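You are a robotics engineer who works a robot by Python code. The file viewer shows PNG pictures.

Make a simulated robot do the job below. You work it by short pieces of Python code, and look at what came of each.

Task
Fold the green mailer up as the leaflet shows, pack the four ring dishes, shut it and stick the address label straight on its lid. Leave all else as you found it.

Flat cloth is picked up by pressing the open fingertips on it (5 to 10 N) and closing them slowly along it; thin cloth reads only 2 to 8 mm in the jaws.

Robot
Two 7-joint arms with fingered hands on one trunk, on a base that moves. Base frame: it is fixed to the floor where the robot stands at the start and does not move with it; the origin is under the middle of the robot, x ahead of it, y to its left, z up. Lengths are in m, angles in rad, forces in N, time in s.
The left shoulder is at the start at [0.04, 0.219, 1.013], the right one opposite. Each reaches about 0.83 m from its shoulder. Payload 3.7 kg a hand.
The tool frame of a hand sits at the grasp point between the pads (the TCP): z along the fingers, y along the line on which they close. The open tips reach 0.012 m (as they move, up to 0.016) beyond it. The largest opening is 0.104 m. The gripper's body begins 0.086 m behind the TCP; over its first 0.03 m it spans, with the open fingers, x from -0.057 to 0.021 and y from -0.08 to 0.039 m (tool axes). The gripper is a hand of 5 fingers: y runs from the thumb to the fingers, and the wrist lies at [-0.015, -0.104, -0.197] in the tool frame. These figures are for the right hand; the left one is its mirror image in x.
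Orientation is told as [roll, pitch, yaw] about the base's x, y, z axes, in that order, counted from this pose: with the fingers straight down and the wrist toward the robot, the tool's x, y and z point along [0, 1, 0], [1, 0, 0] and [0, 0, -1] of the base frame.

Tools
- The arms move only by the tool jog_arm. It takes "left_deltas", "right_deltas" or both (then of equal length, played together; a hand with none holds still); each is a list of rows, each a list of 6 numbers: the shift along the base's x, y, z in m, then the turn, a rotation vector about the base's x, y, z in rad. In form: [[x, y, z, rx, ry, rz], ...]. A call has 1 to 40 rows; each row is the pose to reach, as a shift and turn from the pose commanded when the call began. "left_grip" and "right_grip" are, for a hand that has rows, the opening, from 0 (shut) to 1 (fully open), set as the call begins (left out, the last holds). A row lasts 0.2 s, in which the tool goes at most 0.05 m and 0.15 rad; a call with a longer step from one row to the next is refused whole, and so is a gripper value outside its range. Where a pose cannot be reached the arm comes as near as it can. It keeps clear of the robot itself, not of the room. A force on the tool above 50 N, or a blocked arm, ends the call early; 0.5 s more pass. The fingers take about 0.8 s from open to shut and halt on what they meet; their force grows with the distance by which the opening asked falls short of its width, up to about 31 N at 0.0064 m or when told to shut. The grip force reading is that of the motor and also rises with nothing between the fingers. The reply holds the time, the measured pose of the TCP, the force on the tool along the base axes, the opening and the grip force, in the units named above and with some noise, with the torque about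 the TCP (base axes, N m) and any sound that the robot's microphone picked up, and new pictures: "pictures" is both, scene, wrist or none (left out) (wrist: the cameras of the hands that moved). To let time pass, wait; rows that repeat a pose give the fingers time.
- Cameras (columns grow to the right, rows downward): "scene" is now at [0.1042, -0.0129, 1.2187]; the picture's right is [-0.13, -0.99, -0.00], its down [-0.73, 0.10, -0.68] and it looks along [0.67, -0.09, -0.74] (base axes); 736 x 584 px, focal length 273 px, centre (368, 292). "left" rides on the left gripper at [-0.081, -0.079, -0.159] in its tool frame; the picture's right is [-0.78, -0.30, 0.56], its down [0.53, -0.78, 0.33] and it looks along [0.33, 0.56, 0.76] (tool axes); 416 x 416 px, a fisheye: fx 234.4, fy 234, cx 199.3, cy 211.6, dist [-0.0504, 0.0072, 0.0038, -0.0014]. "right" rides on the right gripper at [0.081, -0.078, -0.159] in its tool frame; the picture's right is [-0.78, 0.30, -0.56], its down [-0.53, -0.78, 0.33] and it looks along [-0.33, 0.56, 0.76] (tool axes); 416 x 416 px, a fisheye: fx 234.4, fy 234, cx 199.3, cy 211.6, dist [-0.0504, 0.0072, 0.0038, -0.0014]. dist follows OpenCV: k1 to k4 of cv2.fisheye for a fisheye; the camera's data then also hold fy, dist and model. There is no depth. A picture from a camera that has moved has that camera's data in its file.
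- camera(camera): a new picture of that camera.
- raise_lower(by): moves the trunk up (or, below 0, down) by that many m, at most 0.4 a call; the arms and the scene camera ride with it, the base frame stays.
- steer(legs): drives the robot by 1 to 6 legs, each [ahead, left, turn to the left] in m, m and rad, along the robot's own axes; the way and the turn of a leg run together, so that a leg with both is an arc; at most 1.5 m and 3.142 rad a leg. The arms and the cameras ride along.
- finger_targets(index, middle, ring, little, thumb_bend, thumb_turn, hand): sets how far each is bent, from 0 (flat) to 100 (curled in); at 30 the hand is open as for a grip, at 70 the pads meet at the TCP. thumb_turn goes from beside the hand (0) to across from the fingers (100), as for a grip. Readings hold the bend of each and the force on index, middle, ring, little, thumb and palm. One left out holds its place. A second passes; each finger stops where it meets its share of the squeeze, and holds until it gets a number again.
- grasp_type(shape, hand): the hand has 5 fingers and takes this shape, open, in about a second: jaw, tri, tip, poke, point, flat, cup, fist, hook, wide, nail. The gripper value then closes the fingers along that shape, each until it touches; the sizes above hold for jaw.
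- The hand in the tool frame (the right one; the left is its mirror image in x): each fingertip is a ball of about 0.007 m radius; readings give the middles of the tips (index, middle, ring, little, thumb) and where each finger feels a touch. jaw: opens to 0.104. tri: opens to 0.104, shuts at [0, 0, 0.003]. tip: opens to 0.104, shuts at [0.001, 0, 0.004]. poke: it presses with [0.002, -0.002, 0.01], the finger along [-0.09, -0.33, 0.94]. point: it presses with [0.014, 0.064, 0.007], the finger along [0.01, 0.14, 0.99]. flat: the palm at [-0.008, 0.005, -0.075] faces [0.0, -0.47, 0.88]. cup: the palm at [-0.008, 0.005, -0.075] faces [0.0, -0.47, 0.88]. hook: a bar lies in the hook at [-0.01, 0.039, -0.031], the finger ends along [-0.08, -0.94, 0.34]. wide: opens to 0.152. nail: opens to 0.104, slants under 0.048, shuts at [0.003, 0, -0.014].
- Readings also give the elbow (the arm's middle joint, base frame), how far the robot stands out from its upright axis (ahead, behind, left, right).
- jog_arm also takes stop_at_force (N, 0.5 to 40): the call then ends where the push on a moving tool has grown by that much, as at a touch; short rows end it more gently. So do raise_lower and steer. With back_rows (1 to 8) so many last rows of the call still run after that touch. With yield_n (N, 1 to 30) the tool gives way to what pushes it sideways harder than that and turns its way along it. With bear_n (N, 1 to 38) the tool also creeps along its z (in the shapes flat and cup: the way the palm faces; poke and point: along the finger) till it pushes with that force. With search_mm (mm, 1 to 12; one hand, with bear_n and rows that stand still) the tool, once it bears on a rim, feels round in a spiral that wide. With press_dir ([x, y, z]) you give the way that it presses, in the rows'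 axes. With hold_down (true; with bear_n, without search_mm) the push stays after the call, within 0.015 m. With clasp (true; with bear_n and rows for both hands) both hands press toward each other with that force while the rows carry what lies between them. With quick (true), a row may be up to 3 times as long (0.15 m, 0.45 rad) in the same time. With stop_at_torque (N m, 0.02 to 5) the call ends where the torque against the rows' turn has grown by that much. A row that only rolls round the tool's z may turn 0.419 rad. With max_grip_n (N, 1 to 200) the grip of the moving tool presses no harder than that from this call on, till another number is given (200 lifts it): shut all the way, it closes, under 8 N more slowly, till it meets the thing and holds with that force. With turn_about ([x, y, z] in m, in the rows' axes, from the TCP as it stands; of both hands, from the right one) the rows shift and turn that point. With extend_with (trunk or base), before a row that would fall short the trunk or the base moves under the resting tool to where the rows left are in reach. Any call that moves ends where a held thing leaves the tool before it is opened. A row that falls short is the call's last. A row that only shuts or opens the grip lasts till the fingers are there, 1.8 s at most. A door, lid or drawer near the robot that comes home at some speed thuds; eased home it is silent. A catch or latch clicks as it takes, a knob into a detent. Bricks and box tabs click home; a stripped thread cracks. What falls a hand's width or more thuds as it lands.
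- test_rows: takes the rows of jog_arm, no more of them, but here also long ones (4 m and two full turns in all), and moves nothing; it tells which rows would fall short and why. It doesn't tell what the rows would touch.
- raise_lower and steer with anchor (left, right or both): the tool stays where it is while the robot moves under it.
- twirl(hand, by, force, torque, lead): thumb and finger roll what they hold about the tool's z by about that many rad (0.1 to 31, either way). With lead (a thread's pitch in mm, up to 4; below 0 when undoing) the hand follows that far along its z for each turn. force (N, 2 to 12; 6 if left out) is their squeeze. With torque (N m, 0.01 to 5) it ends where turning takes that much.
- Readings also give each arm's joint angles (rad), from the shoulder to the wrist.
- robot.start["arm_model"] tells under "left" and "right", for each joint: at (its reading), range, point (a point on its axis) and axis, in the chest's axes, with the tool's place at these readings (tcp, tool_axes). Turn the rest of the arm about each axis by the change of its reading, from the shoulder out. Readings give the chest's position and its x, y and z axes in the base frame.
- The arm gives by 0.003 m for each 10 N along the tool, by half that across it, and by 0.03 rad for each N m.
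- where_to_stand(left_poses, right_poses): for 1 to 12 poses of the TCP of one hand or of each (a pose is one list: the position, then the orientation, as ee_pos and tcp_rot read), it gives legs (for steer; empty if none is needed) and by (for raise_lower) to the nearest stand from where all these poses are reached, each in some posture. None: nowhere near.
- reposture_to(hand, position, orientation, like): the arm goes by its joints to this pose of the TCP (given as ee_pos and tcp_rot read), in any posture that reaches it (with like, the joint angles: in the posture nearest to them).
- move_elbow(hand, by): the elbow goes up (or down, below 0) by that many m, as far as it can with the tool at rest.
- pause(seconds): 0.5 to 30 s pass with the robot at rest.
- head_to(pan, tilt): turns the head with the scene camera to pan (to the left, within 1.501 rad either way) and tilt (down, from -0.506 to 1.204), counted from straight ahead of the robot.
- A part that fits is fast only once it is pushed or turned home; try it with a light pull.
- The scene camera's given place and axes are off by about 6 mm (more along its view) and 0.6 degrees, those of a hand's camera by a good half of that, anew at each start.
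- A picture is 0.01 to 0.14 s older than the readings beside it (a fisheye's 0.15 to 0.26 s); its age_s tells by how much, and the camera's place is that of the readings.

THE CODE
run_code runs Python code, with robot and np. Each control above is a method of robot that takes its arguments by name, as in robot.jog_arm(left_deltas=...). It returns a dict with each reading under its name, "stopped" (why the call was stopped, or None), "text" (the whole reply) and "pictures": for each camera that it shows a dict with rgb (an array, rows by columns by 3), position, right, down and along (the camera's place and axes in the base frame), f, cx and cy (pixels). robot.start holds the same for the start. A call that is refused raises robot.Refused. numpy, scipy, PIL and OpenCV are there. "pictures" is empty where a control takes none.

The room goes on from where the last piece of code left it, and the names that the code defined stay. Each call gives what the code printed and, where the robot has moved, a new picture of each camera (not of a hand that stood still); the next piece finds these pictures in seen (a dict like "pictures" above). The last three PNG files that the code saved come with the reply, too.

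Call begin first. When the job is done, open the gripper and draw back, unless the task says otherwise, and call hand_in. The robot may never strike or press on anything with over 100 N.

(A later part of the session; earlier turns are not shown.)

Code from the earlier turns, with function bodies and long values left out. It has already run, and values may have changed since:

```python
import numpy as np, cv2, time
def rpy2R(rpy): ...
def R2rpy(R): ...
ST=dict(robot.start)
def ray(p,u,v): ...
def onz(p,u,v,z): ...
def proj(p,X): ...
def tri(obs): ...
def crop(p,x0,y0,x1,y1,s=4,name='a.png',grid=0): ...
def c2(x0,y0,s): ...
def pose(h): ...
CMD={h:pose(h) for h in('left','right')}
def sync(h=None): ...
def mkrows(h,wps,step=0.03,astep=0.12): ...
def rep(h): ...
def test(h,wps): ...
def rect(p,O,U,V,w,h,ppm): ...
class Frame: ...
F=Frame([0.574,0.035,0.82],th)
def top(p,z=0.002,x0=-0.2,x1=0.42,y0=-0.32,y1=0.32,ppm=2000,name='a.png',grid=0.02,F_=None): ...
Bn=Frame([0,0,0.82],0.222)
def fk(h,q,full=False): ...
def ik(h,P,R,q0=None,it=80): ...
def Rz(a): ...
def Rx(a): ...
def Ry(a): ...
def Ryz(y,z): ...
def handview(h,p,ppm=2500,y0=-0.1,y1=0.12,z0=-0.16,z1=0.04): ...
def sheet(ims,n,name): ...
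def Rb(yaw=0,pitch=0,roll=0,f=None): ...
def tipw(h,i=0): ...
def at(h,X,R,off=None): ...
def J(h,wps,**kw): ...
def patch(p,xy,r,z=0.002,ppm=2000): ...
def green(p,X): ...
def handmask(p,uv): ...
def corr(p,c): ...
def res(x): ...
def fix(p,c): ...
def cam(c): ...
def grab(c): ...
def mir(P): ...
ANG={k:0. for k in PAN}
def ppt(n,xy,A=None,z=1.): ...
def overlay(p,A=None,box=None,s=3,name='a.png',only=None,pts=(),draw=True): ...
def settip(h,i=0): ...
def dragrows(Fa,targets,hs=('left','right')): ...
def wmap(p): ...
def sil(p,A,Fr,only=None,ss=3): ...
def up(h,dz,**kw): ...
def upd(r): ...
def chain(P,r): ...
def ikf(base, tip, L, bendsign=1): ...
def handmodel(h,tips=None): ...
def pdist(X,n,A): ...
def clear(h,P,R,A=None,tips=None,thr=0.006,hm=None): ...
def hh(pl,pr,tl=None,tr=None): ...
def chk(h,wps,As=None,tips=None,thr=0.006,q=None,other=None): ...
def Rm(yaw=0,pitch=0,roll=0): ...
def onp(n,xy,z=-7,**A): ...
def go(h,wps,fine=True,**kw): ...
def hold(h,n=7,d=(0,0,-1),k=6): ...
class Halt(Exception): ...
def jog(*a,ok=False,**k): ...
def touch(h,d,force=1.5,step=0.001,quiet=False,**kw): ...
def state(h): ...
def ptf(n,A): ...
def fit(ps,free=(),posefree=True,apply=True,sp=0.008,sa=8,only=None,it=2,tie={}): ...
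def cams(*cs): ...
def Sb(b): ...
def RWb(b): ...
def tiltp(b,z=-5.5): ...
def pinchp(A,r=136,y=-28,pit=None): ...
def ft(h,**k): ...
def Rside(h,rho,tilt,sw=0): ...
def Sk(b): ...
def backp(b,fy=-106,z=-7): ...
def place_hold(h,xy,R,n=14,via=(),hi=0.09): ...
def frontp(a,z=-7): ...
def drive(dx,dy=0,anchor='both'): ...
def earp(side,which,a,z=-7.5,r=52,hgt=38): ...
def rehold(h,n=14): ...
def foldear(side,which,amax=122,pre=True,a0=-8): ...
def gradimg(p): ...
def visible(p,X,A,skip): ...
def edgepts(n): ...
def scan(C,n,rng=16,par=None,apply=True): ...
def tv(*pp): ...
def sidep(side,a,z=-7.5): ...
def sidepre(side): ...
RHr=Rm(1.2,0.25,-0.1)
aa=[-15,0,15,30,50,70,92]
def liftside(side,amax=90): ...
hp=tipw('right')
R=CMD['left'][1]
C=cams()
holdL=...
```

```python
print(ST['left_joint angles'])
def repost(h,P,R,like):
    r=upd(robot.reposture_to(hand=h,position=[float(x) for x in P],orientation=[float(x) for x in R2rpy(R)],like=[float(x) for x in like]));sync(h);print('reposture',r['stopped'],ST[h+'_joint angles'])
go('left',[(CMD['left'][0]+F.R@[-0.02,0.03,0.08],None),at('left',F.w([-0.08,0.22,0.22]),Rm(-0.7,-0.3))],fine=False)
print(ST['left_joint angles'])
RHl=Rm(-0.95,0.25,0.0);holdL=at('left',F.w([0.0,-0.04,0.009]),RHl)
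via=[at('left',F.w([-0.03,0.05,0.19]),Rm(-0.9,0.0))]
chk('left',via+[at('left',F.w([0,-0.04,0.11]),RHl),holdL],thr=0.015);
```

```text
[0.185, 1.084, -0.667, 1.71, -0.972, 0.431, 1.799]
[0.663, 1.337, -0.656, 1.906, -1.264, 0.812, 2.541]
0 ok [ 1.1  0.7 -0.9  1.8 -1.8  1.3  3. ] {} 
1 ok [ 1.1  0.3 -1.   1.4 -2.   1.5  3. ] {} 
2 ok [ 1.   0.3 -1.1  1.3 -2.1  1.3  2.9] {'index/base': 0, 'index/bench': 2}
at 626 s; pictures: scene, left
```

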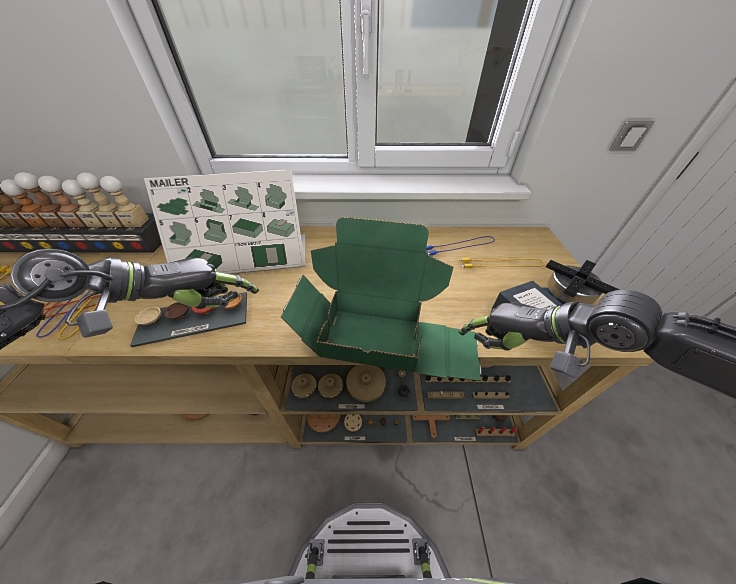

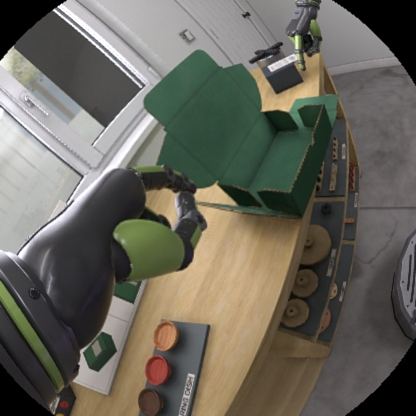

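```python
def unflip(h):
    q=np.array(ST[h+'_joint angles'])
    if q[5]<0.05: return
    q2=q.copy();q2[4]+=np.pi if q[4]<0 else -np.pi;q2[5]*=-1;q2[6]+=-np.pi if q[6]>0 else np.pi
    path=[fk(h,q+(q2-q)*t) for t in np.linspace(0,1,15)];hm=handmodel(h)
    bad=[clear(h,P,R,thr=0.04,hm=hm) for P,R in path];bad=[b for b in bad if b]
    if bad: raise Halt(str(bad))
    repost(h,*pose(h),q2)
go('left',[at('left',F.w([-0.09,0.26,0.30]),Rm(-0.6,-0.45))],fine=False);print(ST['left_joint angles'])
unflip('left')
place_hold('left',(0.0,-0.04),RHl,n=16,hi=0.11,via=via)
C=cams();fit(C,free=['sideL','back'])
try: liftside('R',88)
except Halt as e: print('halt',e)
ANG['sideR']=89
hp=tipw('left');hp[2]=F.O[2];F.set(hp+Rz(0.08)@(F.O-hp),F.th+0.08)
C=cams();fit(C,free=['sideR','back'],it=3);state('right')
overlay(C[0],box=(240,190,520,400),s=4);
```

```text
[0.585, 1.573, -0.559, 1.934, -0.902, 0.651, 2.375]
reposture None [0.511, 1.567, -0.483, 1.93, 2.236, -0.66, -0.761]
left hold [  4.1 -40.6   9.4] [-3.8, 4.4, 13.6] [13.9, 0.0, 0.0, 0.0, 0.0, 0.0]
fit: bench [ 0.3893 -0.0378] deg -10.5 {'sideL': 70.8, 'back': 82.7}
far off right 0.012915790600216076 0.032908576444213695
right tip [ -59.6 -179.6    8.3] F [-2.   -0.43 -2.22] [2.4, 0.0, 0.1, 0.0, 0.0, 0.0] [[0.015, 0.0629, -0.027]]
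right tip [ -33.3 -161.9   43.6] F [ 0.18 -1.05 -1.03] [1.6, 0.0, 0.0, 0.0, 0.0, 0.0] [[0.018, 0.0647, -0.0194]]
right tip [ -31.4 -128.8   59.9] F [ 0.15 -1.47 -0.25] [1.6, 0.0, 0.0, 0.0, 0.1, 0.1] [[0.0176, 0.0678, 0.0052]]
fit: bench [ 0.3884 -0.0375] deg -10.4 {'sideR': 87.5, 'back': 82.9}
right tip [ -31.3 -129.    58.2] F [ 0.88 -1.68 -0.09] [1.6, 0.0, 0.0, 0.0, 0.0, 0.0] [[0.0183, 0.0666, 0.0048]]
at 659 s; pictures: scene, right, left, a.png
```

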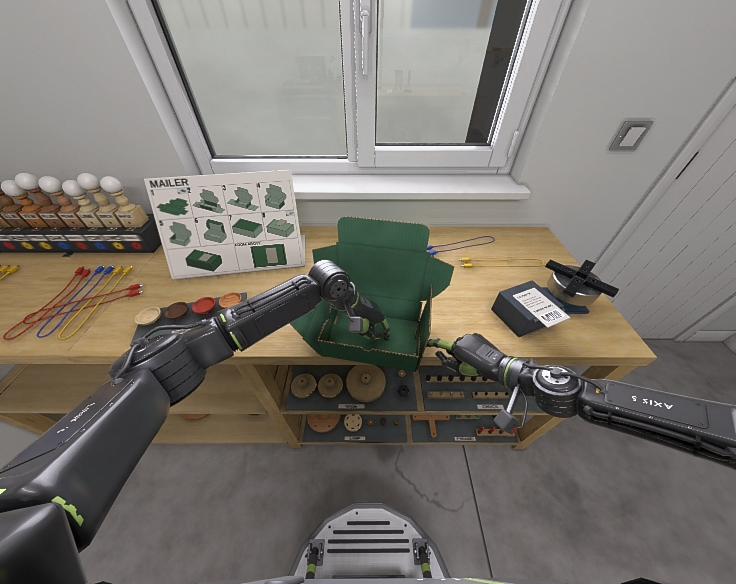

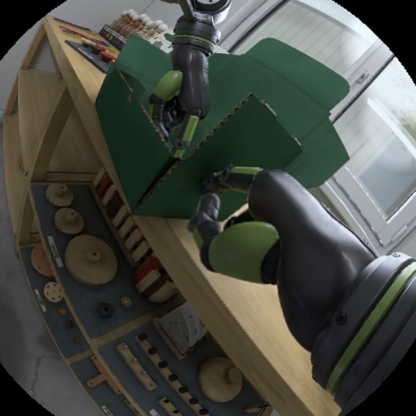

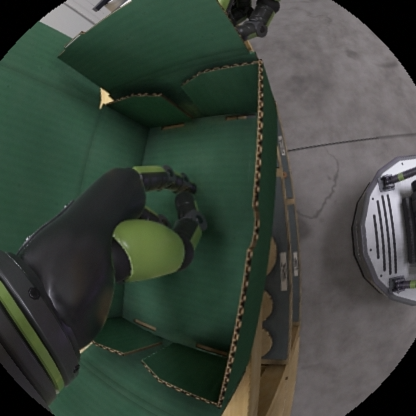

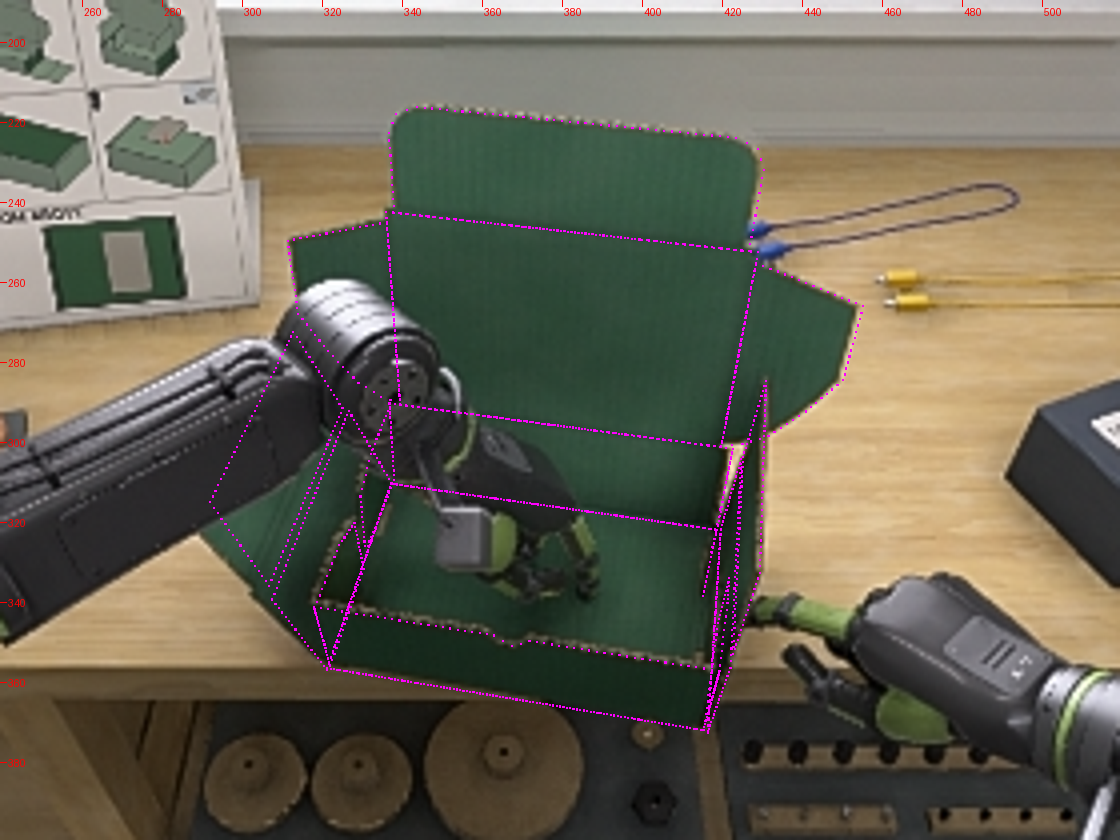

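```python
R=CMD['right'][1]
J('right',[at('right',onp('sideR',(-35,-177),z=-7.5,sideR=a),R) for a in np.linspace(86,48,10)],hold=1,quiet=True);state('right')
go('right',[(CMD['right'][0]+F.R@[-0.06,-0.02,0.0],None),at('right',F.w([-0.125,-0.11,0.04]),Rm(0.45,-0.55))],fine=False)
ANG.update(sideR=62,sideL=62)
sync('left');up('left',0.11)
go('left',[at('left',F.w([-0.07,0.03,0.15]),Rm(-0.6,-0.15)),at('left',F.w([-0.125,0.09,0.11]),Rm(-0.35,-0.4)),at('left',F.w([-0.12,0.09,0.04]),Rm(-0.3,-0.5))],fine=False)
C=cams();fit(C,free=['sideR','sideL','back'],it=3);scan(C,'front')
print(ST['left_joint angles'],ST['right_joint angles'])
settip('left');settip('right')
RL=Rb(-0.4,-0.5);RR=Rb(0.4,-0.5)
jog(L=[at('left',F.w([-0.092,0.09,0.035]),RL)],R=[at('right',F.w([-0.092,-0.09,0.035]),RR)],step=0.01,quiet=True,hold=1)
O0=F.O.copy();th0=F.th;O1=Bn.w([0.45,-0.03,0]);th1=Bn.th
tg=[(O0+(O1-O0)*k/20,th0+(th1-th0)*k/20) for k in range(0,21)]
jog(L=[at('left',Frame(O,t_).w([-0.087,0.09,0.035]),RL) for O,t_ in tg],R=[at('right',Frame(O,t_).w([-0.087,-0.09,0.035]),RR) for O,t_ in tg],quiet=True,hold=2,stop_at_force=5)
F.set(O1,th1)
jog(L=[(CMD['left'][0]+Bn.R@[-0.02,0.0,0.0],None),(CMD['left'][0]+Bn.R@[-0.04,0.02,0.08],None)],R=[(CMD['right'][0]+Bn.R@[-0.02,0,0.0],None),(CMD['right'][0]+Bn.R@[-0.04,-0.02,0.08],None)],quiet=True)
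C=cams();fit(C,free=['sideR','sideL','back'],it=3);scan(C,'front')
overlay(C[0],box=(240,190,520,400),s=4);
```

```text
right tip [ -30.9 -165.2   41.8] F [-0.21 -0.29  1.  ] [0.0, 0.0, 0.1, 0.1, 0.1, 0.1] []
fit: bench [ 0.3891 -0.037 ] deg -10.6 {'sideR': 56.2, 'sideL': 60.9, 'back': 83.0}
scan front 87.0 [('scene', 86.0, 7.2), ('left', 87.0, 3.9), ('right', 88.0, 2.7)]
[-0.028, 0.904, -0.791, 2.143, -0.297, -0.532, 1.007] [-0.056, 0.881, -1.04, 2.239, -0.857, -0.895, 1.459]
fit: bench [ 0.4521 -0.0401] deg 1.1 {'sideR': 53.3, 'sideL': 60.0, 'back': 83.9}
scan front 85.0 [('scene', 84.0, 6.6), ('left', 85.0, 8.8), ('right', 86.0, 5.8)]
at 680 s; pictures: scene, right, left, a.png
```

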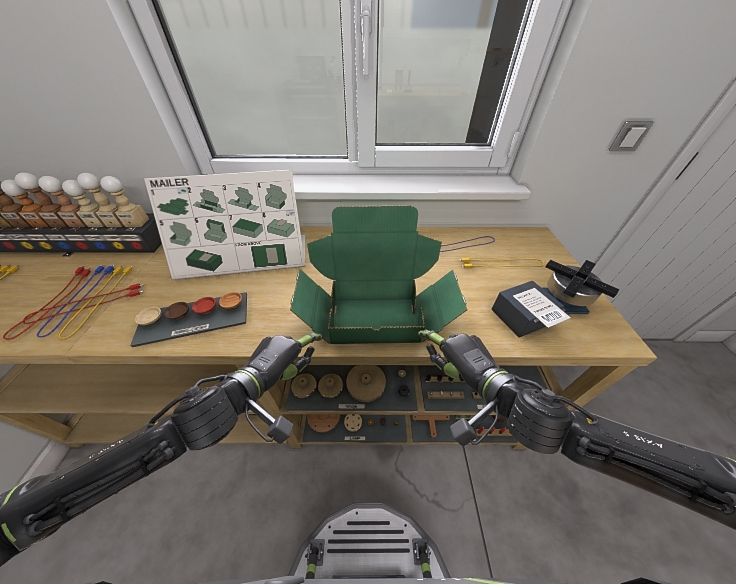

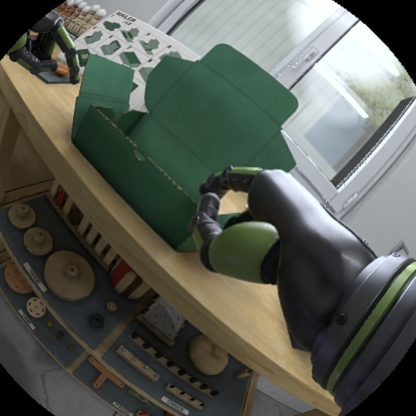

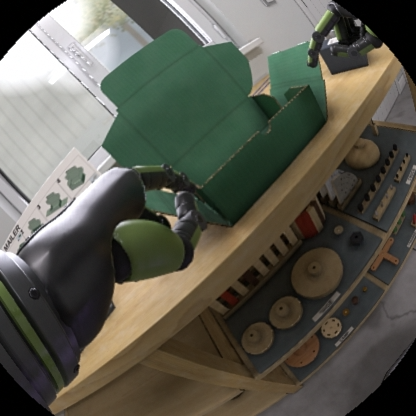

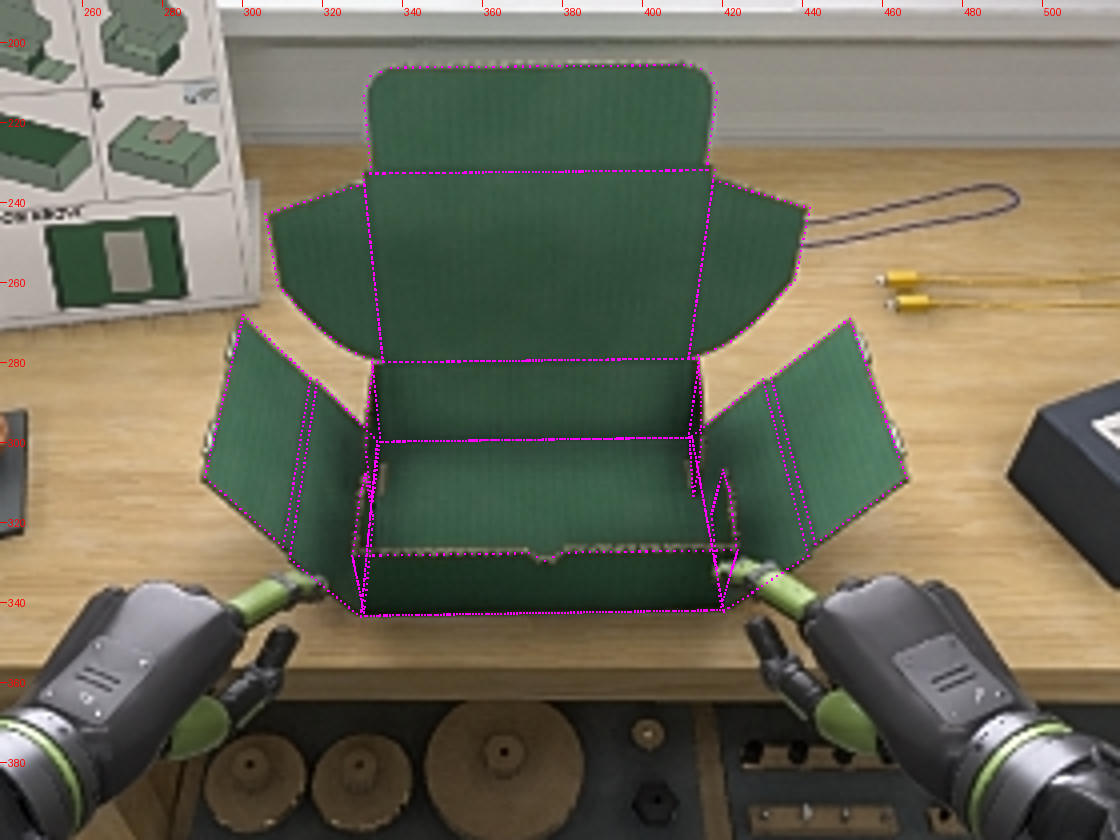

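```python
go('left',[at('left',F.w([-0.1,0.2,0.2]),Rm(-0.8,-0.35))],fine=False)
go('right',[at('right',F.w([-0.07,-0.08,0.19]),Rm(0.7,-0.1))],fine=False)
drive(0.10)
print(ST['left_joint angles'],ST['right_joint angles'])
upd(robot.grasp_type(shape='jaw',hand='left'));J('left',[(None,None)],g=0.58,hold=5,quiet=True,max_grip_n=15)
print(ST['left_fingertips'])
def jawtips(h,w):
    d=w/2+0.007;k=(0.059-d)/0.052;sx=-1 if h=='left' else 1
    return np.array([[0.006*sx,d,0.004],[-0.011*sx,d,0.004],[-0.027*sx,d+0.001,0],[-0.043*sx,d+0.002,-0.019+0.007*k],[0,-d,0.003]])
def rollS(side,s,phi): return {'side'+side:s,'strip'+side:phi/2,'in'+side:phi/2}
def rollp(side,s,phi,x0=-0.012,wopen=0.06,z=-7.5):
    sg=1 if side=='L' else -1
    r=np.interp(phi,[0,90,135,180],[53,50,48,43])
    I=ppt('in'+side,(0,sg*(198.5+r)),dict(ANG,**rollS(side,s,phi)),z);I=np.array([sg*I[1],I[2]])
    if phi<=90:
        pit=np.interp(s-60+phi,[0,56,120],[-0.7,-0.6,-0.5]);D=wopen+0.014;T=I+D*np.array([np.cos(pit),np.sin(pit)])
    else:
        T=np.array([0.1265,np.interp(phi,[90,135,160,180],[0.053,0.043,0.036,0.034])]);d=T-I;pit=np.arctan2(d[1],d[0]);D=np.linalg.norm(d)
    M=(I+T)/2;R=Rm(-sg*np.pi/2,pit)
    return (F.w([x0,sg*M[0],M[1]])-R[:,2]*0.0035,R),D-0.014,T
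C=cams();fit(C,free=['sideR','sideL','back'],it=3)
settip('right');RHr=Rm(0.9,0.25,0);holdR=at('right',F.w([-0.005,-0.01,0.009]),RHr)
chk('right',[at('right',F.w([-0.005,-0.01,0.11]),RHr),holdR],thr=0.012)
q=None
for s,phi in[(55,0),(75,13),(90,26),(90,60),(90,90),(90,91),(90,112),(90,135),(90,160),(90,180)]:
    wp_,w,T=rollp('L',s,phi);print(s,phi,'w',round(w,4),'T',T,'pit',np.round(R2rpy(F.R.T@wp_[1]),2),end=' ')
    q=chk('left',[wp_],[rollS('L',s,phi)],tips=jawtips('left',w),q=q,other=holdR,thr=0.004)
```

```text
drive None [-0.037  -0.0265] 0.228
[0.731, 1.691, -1.107, 2.4, 1.426, -0.251, -0.084] [1.112, 1.185, -1.185, 2.382, 1.073, -0.995, 0.532]
[[-0.0059, 0.0378, 0.0043], [0.0112, 0.0379, 0.003], [0.028, 0.0376, 0.0001], [0.0417, 0.0401, -0.0116], [0.0, -0.0376, 0.0027]]
fit: bench [ 0.4521 -0.0409] deg 1.4 {'sideR': 52.6, 'sideL': 59.6, 'back': 83.3}
0 ok [ 1.2  0.6 -1.3  1.8  1.2 -1.3  0.2] {} 
1 ok [ 1.1  0.6 -1.4  1.7  1.1 -1.1  0.2] {'index/base': 0, 'index/bench': 2} 
55 0 w 0.06 T [0.2581 0.0578] pit [ 0.   -0.7  -1.57] 0 ok [ 0.8  0.9 -1.   1.1  2.6 -1.3 -1.8] {'index/inL': -6, 'middle/inL': -8, 'ring/inL': -6, 'little/inL': 0} (0.203, 'middle', 'index')
75 13 w 0.06 T [0.2073 0.0864] pit [-0.   -0.65 -1.57] 0 ok [ 0.8  0.9 -1.   1.3  2.5 -1.1 -1.6] {'index/inL': 0, 'middle/inL': -2, 'ring/inL': 2} (0.157, 'middle', 'index')
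90 26 w 0.06 T [0.1623 0.0901] pit [ 0.   -0.6  -1.57] 0 ok [ 0.9  0.8 -1.1  1.4  2.4 -1.  -1.5] {'index/inL': 0, 'middle/inL': 0, 'ring/inL': 3} (0.112, 'middle', 'index')
90 60 w 0.06 T [0.1378 0.0749] pit [ 0.   -0.55 -1.57] 0 ok [ 0.9  0.8 -1.2  1.4  2.3 -1.  -1.5] {'index/inL': 0, 'middle/inL': 0} (0.082, 'middle', 'index')
90 90 w 0.06 T [0.128  0.0525] pit [-0.   -0.5  -1.57] 0 ok [ 0.9  0.7 -1.2  1.4  2.3 -0.9 -1.5] {'index/inL': 0, 'middle/inL': 0, 'thumb/sideL': 2} (0.064, 'middle', 'index')
90 91 w 0.0582 T [0.1265 0.0528] pit [ 0.   -0.49 -1.57] 0 ok [ 0.9  0.7 -1.2  1.4  2.3 -0.9 -1.4] {'index/inL': 0, 'middle/inL': 0, 'thumb/sideL': 1} (0.064, 'middle', 'index')
90 112 w 0.052 T [0.1265 0.0481] pit [ 0.   -0.31 -1.57] 0 ok [ 1.   0.7 -1.3  1.5  2.1 -0.9 -1.2] {'index/inL': 0, 'middle/inL': 0, 'ring/inL': 4, 'thumb/sideL': 1} (0.055, 'middle', 'index')
90 135 w 0.0413 T [0.1265 0.043 ] pit [ 0.   -0.11 -1.57] 0 ok [ 1.2  0.7 -1.5  1.5  1.9 -0.9 -1. ] {'index/inL': 0, 'middle/inL': 0, 'ring/inL': 3, 'thumb/sideL': 1} (0.054, 'middle', 'index')
90 160 w 0.0248 T [0.1265 0.036 ] pit [ 0.   -0.   -1.57] 0 ok [ 1.2  0.7 -1.6  1.5  1.8 -0.9 -0.9] {'index/inL': 0, 'middle/inL': 0, 'ring/inL': 3, 'thumb/sideL': 1} (0.06, 'middle', 'index')
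90 180 w 0.0101 T [0.1265 0.034 ] pit [ 0.    0.1  -1.57] 0 ok [ 1.3  0.6 -1.6  1.5  1.7 -0.9 -0.8] {'index/efL': 4, 'index/inL': 0, 'middle/inL': 0, 'ring/inL': 2, 'thumb/sideL': 0} (0.066, 'middle', 'index')
at 690 s; pictures: scene, right, left
```

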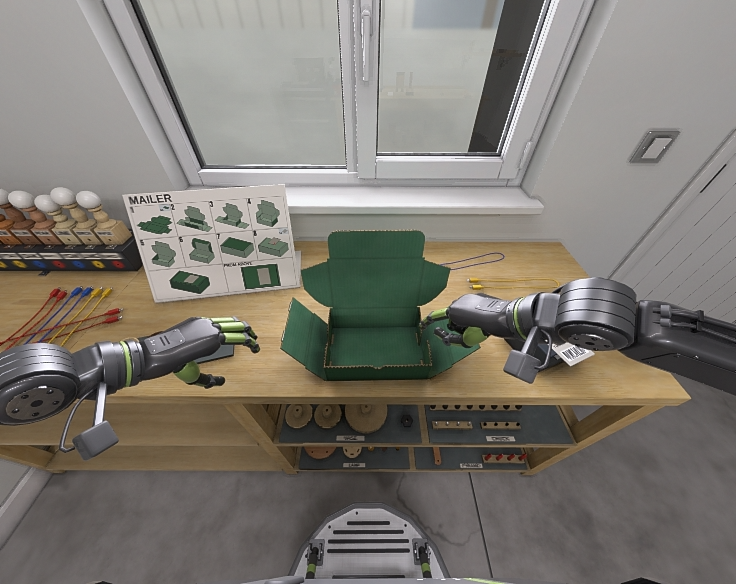

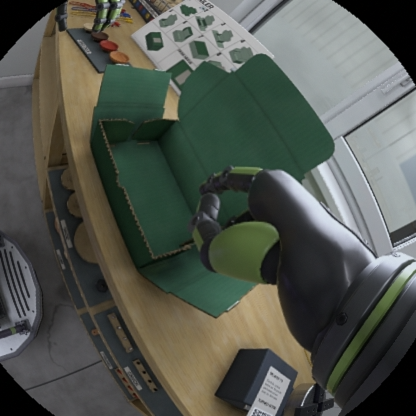

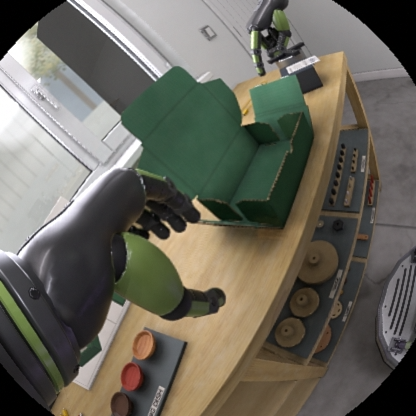

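```python
place_hold('right',(-0.005,-0.01),RHr,n=16,hi=0.11)
def rollpre(side):
    sg=1 if side=='L' else -1;(P,R),w,T=rollp(side,52,0)
    return [(P+F.R@[-0.01,sg*0.04,0.08],R),(P+F.R@[0,sg*0.025,0],R)]
chk('left',rollpre('L'),thr=0.008)
go('left',rollpre('L'),step=0.02)
C=cams();fit(C,free=['sideL'])
def rollA(side,s0=52):
    h='left' if side=='L' else 'right'
    for seg in([(s,max(0,(s-60)/30*26)) for s in np.linspace(s0,90,18)],[(90,p) for p in np.linspace(28,60,9)],[(90,p) for p in np.linspace(63,90,9)]):
        J(h,[rollp(side,*a)[0] for a in seg],hold=3,quiet=True,stop_at_force=8);state(h)
    ANG.update(rollS(side,90,90))
rollA('L')
C=cams();state('right')
overlay(C[2],s=2.5,name='a.png',only=['base','sideL','stripL','inL']);overlay(C[1],s=2.5,name='b.png',only=['base','sideL','stripL','inL']);
```

```text
right hold [ -7.9 -10.3  11.6] [-3.0, -6.8, 16.0] [16.4, 0.0, 0.0, 0.0, 0.1, 0.1]
0 ok [ 0.9  1.  -1.1  1.2  2.7 -1.4 -1.7] {} 
1 ok [ 0.8  0.9 -1.1  1.   2.6 -1.4 -1.9] {} 
fit: bench [ 0.4554 -0.0359] deg 0.6 {'sideL': 60.1}
left tip [-19.3 100.5 136.9] F [0.43 1.94 0.24] [1.7, 0.0, 0.1, 0.0, 0.0, 0.0] [[-0.0091, 0.0392, 0.0122]]
left tip [-19.8  73.6 117. ] F [0.93 1.05 1.71] [1.0, 1.0, 0.0, 0.1, 0.0, 0.0] [[-0.01, 0.0406, 0.012], [0.0085, 0.035, 0.0115]]
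left tip [-19.9  60.8  92.2] F [-0.25  0.75  2.02] [0.0, 1.7, 0.0, 0.0, 0.0, 0.0] [[0.0107, 0.0374, 0.0122]]
right tip [-10.2 -13.    9.3] F [-1.46 -1.59 15.48] [15.8, 0.0, 0.0, 0.1, 0.0, 0.1] [[0.0118, 0.0684, 0.0054]]
at 718 s; pictures: scene, right, left, a.png, b.png
```

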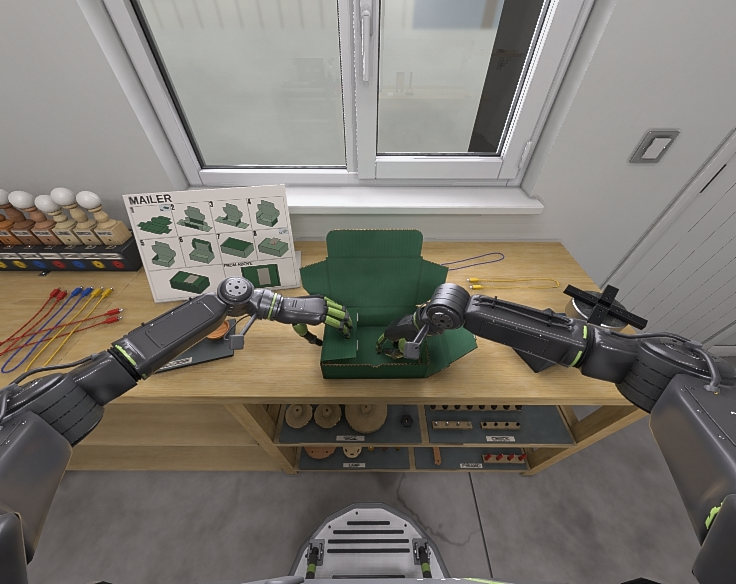

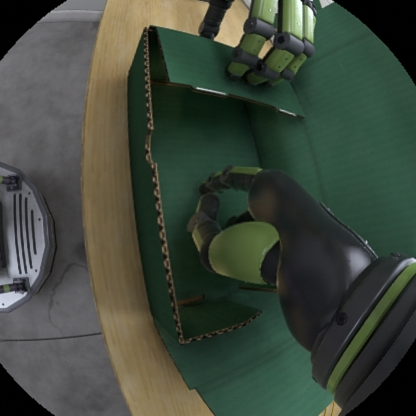

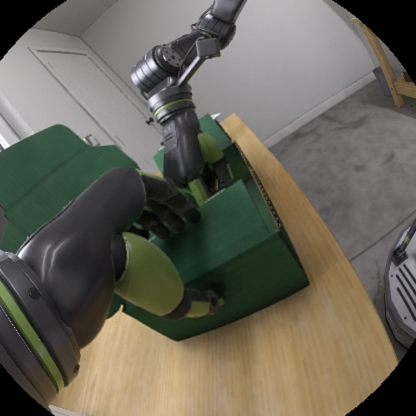

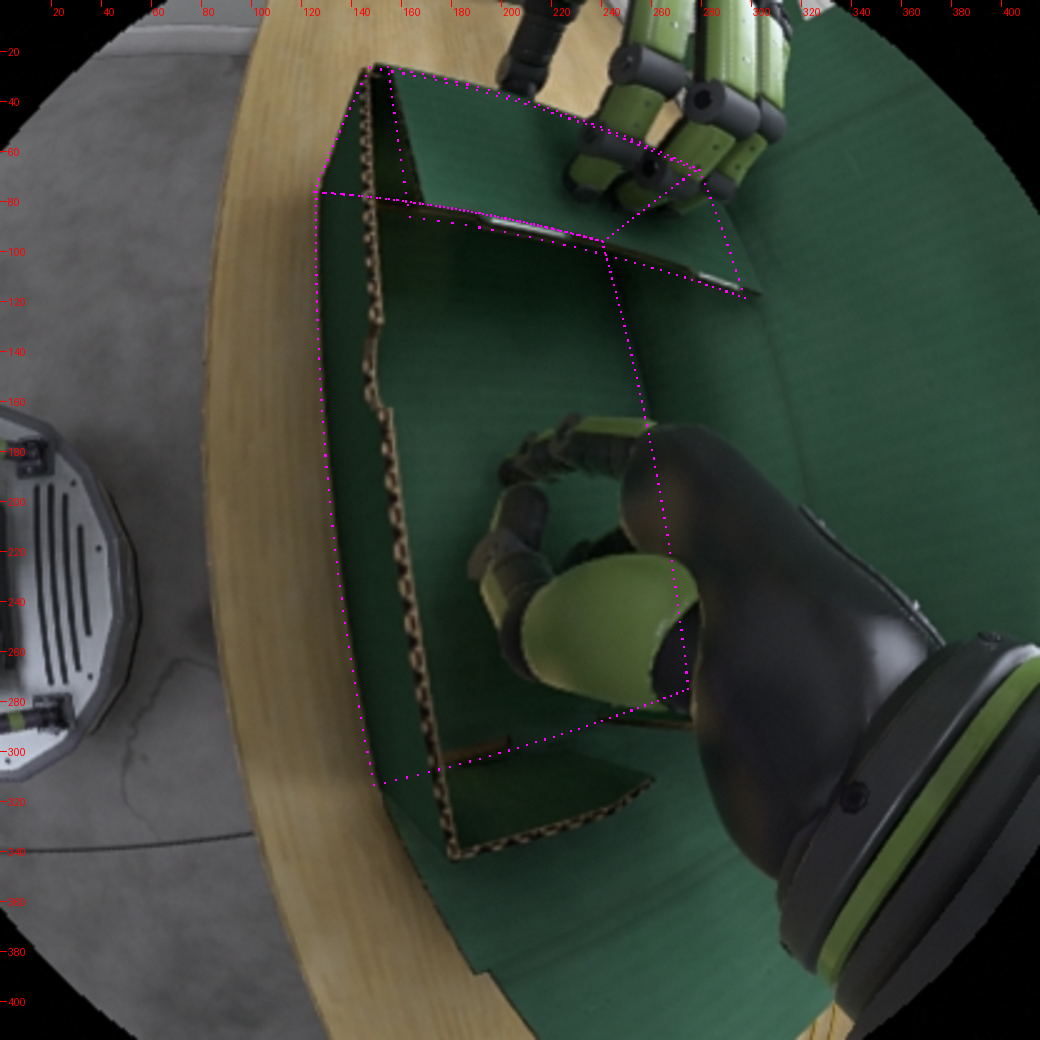

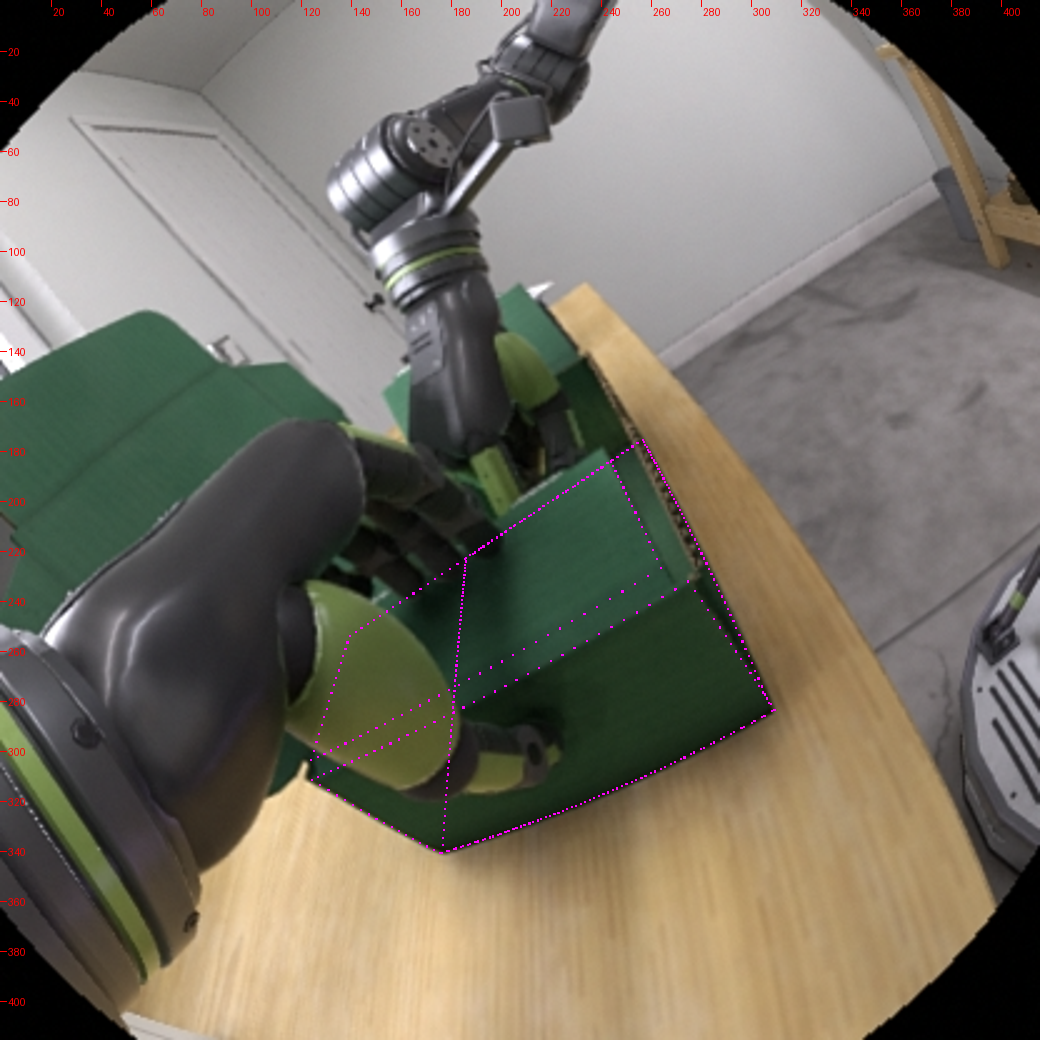

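```python
def rollB(side,phis):
    h='left' if side=='L' else 'right'
    for phi in phis:
        wp_,w,T=rollp(side,90,phi)
        J(h,[wp_],g=float(np.clip(w/0.104,0,1)),hold=3,quiet=True,stop_at_force=10)
        print(phi,'w',round(w*1000),round(ST[h+'_gripper_width']*1000),'thumb',np.round(F.l(tipw(h,4))*1000),end=' ');state(h)
    ANG.update(rollS(side,90,phi))
rollB('L',[98,106,114,122,130,138,146])
C=cams();state('right')
overlay(C[2],s=2.5,name='a.png',only=['base','sideL','stripL','inL']);
```

```text
98 w 57 51 thumb [-12. 124.  58.] left tip [-18.4  64.8  83.2] F [-0.09  3.28  1.25] [0.7, 1.0, 0.0, 0.1, 3.0, 0.0] [[-0.0066, 0.0299, 0.0105], [0.012, 0.0315, 0.0123], [-0.0001, -0.0276, 0.0062]]
106 w 54 55 thumb [-13. 125.  54.] left tip [-18.5  61.2  77.1] F [0.5  0.54 1.97] [0.1, 1.5, 0.0, 0.0, 0.2, 0.0] [[0.0108, 0.0341, 0.0117]]
114 w 51 47 thumb [-12. 126.  56.] left tip [-18.   66.3  70.5] F [-0.65  2.81  1.39] [0.6, 1.0, 0.2, 0.0, 2.9, 0.0] [[-0.0052, 0.0259, 0.0093], [0.0131, 0.0302, 0.012], [0.0, -0.0264, 0.0053]]
122 w 48 48 thumb [-13. 128.  50.] left tip [-18.4  66.7  61.3] F [0.29 0.4  1.85] [0.4, 1.2, 0.3, 0.0, 0.7, 0.0] [[-0.0056, 0.0259, 0.0088], [0.0124, 0.0294, 0.0124], [0.0317, 0.025, 0.0079], [-0.0006, -0.0244, 0.0037]]
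130 w 44 42 thumb [-13. 125.  48.] left tip [-19.2  68.9  56.6] F [0.5  1.06 2.28] [0.8, 1.2, 0.1, 0.1, 1.5, 0.1] [[-0.0062, 0.0227, 0.0081], [0.0141, 0.0267, 0.012], [-0.0001, -0.0224, 0.0039]]
138 w 39 38 thumb [-13. 124.  47.] left tip [-19.   73.4  51.1] F [-0.24  1.61  3.82] [1.0, 0.8, 0.6, 0.0, 3.6, 0.0] [[-0.006, 0.0212, 0.0086], [0.0136, 0.0226, 0.0101], [0.0277, 0.0185, 0.0053], [0.0001, -0.0203, 0.0036]]
146 w 34 33 thumb [-12. 127.  44.] left tip [-18.   79.3  45.2] F [-0.29  2.35  3.86] [0.7, 0.0, 1.5, 0.1, 1.6, 0.1] [[-0.0065, 0.0177, 0.0067], [0.0277, 0.0157, 0.0037], [0.0001, -0.0175, 0.0042]]
right tip [-10.2 -14.7  10. ] F [-1.19 -0.96 15.58] [16.7, 0.0, 0.0, 0.0, 0.0, 0.0] [[0.0126, 0.0695, 0.0043]]
at 728 s; pictures: scene, right, left, a.png
```

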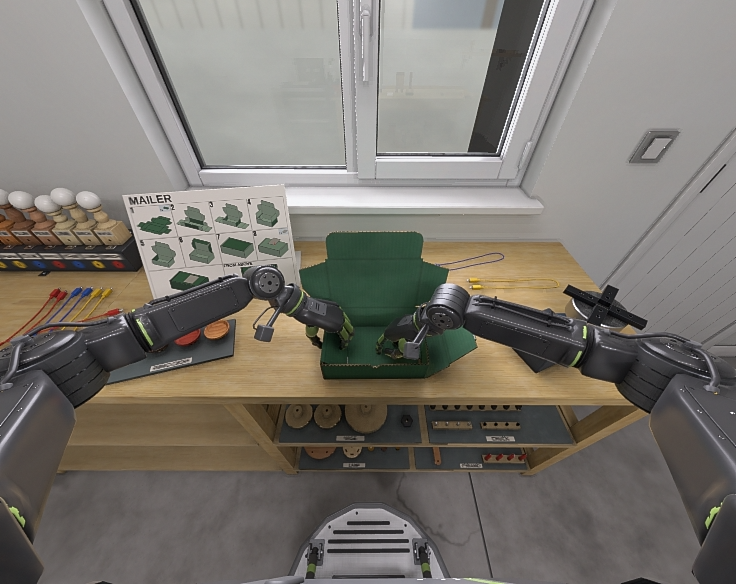

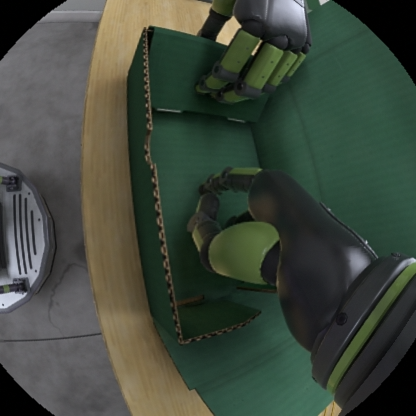

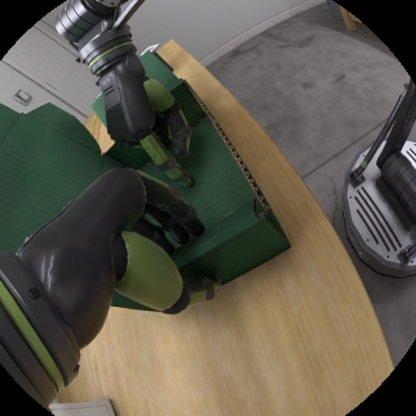

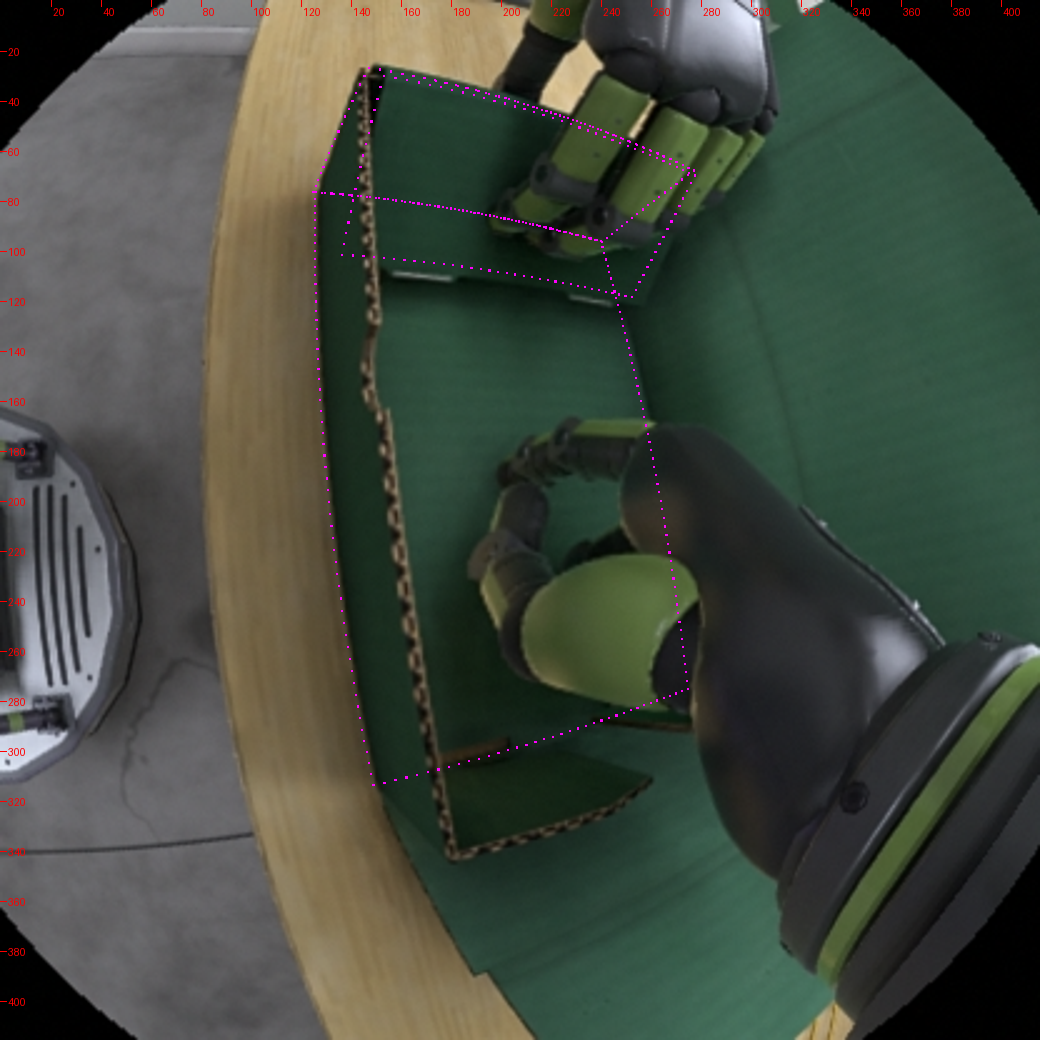

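```python
rollB('L',[153,160,167,174,180])
C=cams();state('right')
overlay(C[2],s=2.5,name='a.png',only=['base','sideL','stripL','inL']);
```

```text
153 w 30 28 thumb [-10. 126.  43.] left tip [-15.7  83.8  42.8] F [-0.07  1.94  3.33] [1.4, 0.1, 0.8, 0.0, 2.4, 0.0] [[-0.0061, 0.0151, 0.0066], [0.0281, 0.0132, 0.0035], [0.0006, -0.0148, 0.0031]]
160 w 25 24 thumb [-13. 125.  40.] left tip [-19.9  88.4  40.8] F [0.54 2.97 2.58] [1.1, 0.0, 0.9, 0.1, 2.4, 0.0] [[-0.0057, 0.012, 0.0065], [0.0276, 0.0112, 0.0022], [0.0001, -0.0123, 0.0031]]
167 w 20 21 thumb [-12. 124.  43.] left tip [-16.9  91.7  39.3] F [-0.26 -0.61  2.44] [5.6, 2.5, 2.1, 0.0, 9.0, 0.0] [[-0.006, 0.0113, 0.0056], [0.011, 0.0118, 0.005], [0.0261, 0.0106, 0.0021], [0.0, -0.0096, 0.0016]]
174 w 15 22 thumb [-13. 125.  41.] left tip [-19.5  94.   38.5] F [ 0.36 -3.04  4.58] [9.3, 3.5, 2.7, 0.0, 11.6, 0.1] [[-0.0057, 0.012, 0.0052], [0.0118, 0.0132, 0.0059], [0.0272, 0.0108, 0.002], [0.0006, -0.0097, 0.002]]
180 w 10 22 thumb [-13. 125.  42.] left tip [-19.5  94.4  38.2] F [ 0.59 -4.65  5.94] [9.9, 5.0, 2.5, 0.1, 11.0, 0.1] [[-0.0062, 0.0118, 0.0053], [0.0137, 0.0132, 0.0074], [0.027, 0.0112, 0.0018], [0.0003, -0.0106, 0.0026]]
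right tip [ -9.  -13.6  10.3] F [-0.98 -0.1  15.5 ] [15.2, 0.0, 0.0, 0.1, 0.0, 0.1] [[0.0119, 0.0693, 0.0048]]
at 735 s; pictures: scene, left, a.png
```

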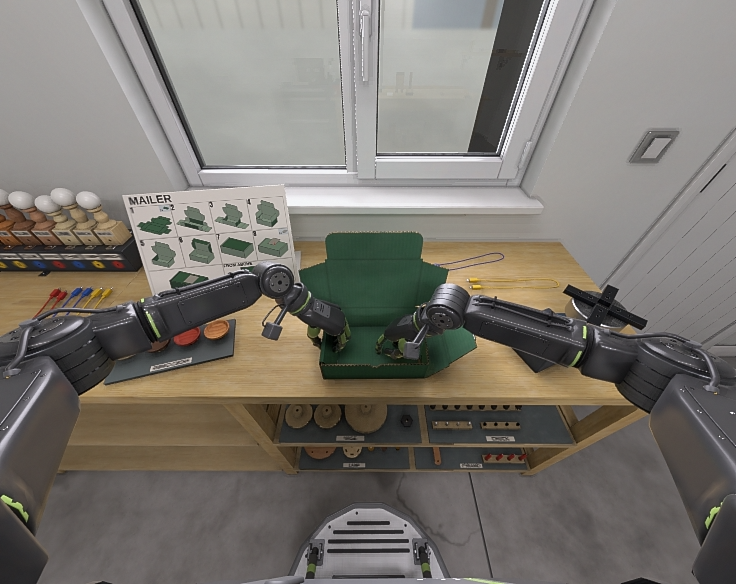

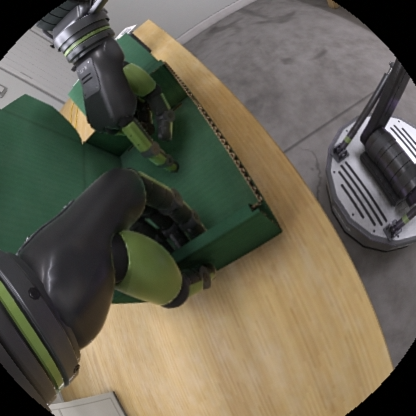

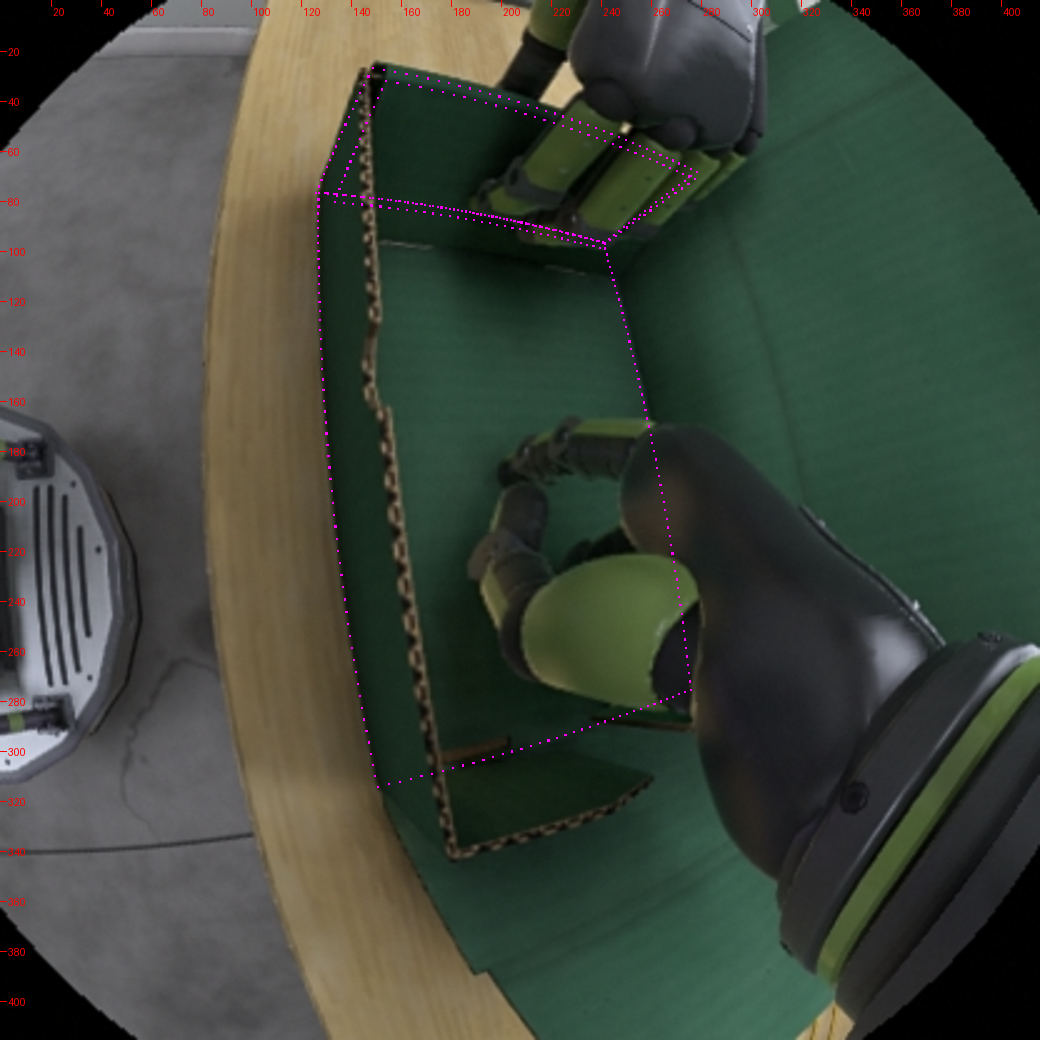

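```python
def sq(side,yT,w,z,pit=0.0,x0=-0.012):
    sg=1 if side=='L' else -1;R=Rm(-sg*np.pi/2,pit)
    T=np.array([yT,z]);M=T-(w/2+0.007)*np.array([np.cos(pit),np.sin(pit)])
    return (F.w([x0,sg*M[0],M[1]])-R[:,2]*0.0035,R)
def sqs(side,w,z,pit=0.05,yT=0.1265,**kw):
    h='left' if side=='L' else 'right'
    r=J(h,[sq(side,yT,w,z,pit)],g=float(np.clip(w/0.104,0,1)),hold=4,quiet=True,step=0.005,stop_at_force=14,**kw)
    print('w',round(w*1000),round(ST[h+'_gripper_width']*1000),'thumb',np.round(F.l(tipw(h,4))*1000),end=' ');state(h)
sqs('L',0.029,0.036)
sqs('L',0.031,0.020)
for w in(0.025,0.02,0.015): sqs('L',w,0.020)
C=cams();state('right')
overlay(C[2],box=(110,10,330,150),s=5,name='a.png',only=['base','sideL','stripL','inL']);
```

```text
w 29 29 thumb [-13. 126.  38.] left tip [-19.8  86.2  36. ] F [-0.28  1.11  1.21] [0.4, 0.8, 0.1, 0.0, 3.3, 0.0] [[-0.0073, 0.0145, 0.0057], [0.0122, 0.0138, 0.0051], [-0.0007, -0.0138, 0.0026]]
w 31 29 thumb [-14. 124.  25.] left tip [-19.4  82.5  21.9] F [0.04 3.97 4.04] [0.5, 0.7, 0.0, 0.0, 5.6, 0.1] [[-0.0059, 0.0153, 0.0062], [0.0118, 0.015, 0.0063], [0.0002, -0.0153, 0.0016]]
w 25 27 thumb [-12. 126.  25.] left tip [-17.7  86.1  23.4] F [-0.11  2.88  3.34] [0.4, 0.1, 1.2, 0.0, 3.4, 0.0] [[0.0277, 0.0132, 0.0019], [-0.0004, -0.0142, 0.0019]]
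w 20 23 thumb [-13. 125.  25.] left tip [-17.4  90.4  23.3] F [ 0.82 -0.96  2.88] [6.9, 3.3, 3.0, 0.1, 12.4, 0.0] [[-0.005, 0.0143, 0.0052], [0.0109, 0.014, 0.0052], [0.0282, 0.0134, 0.0019], [-0.0004, -0.0118, 0.0026]]
w 15 23 thumb [-14. 125.  26.] left tip [-17.6  92.5  23.7] F [ 1.42 -2.81  2.15] [6.7, 3.7, 3.3, 0.0, 10.9, 0.0] [[-0.005, 0.0138, 0.0048], [0.0115, 0.0147, 0.0051], [0.0274, 0.0133, 0.0013], [0.0002, -0.0099, 0.0018]]
right tip [-10.3 -13.3  11.1] F [-1.28 -0.98 16.28] [15.9, 0.0, 0.0, 0.0, 0.1, 0.0] [[0.0118, 0.0687, 0.0045]]
at 743 s; pictures: scene, left, a.png
```

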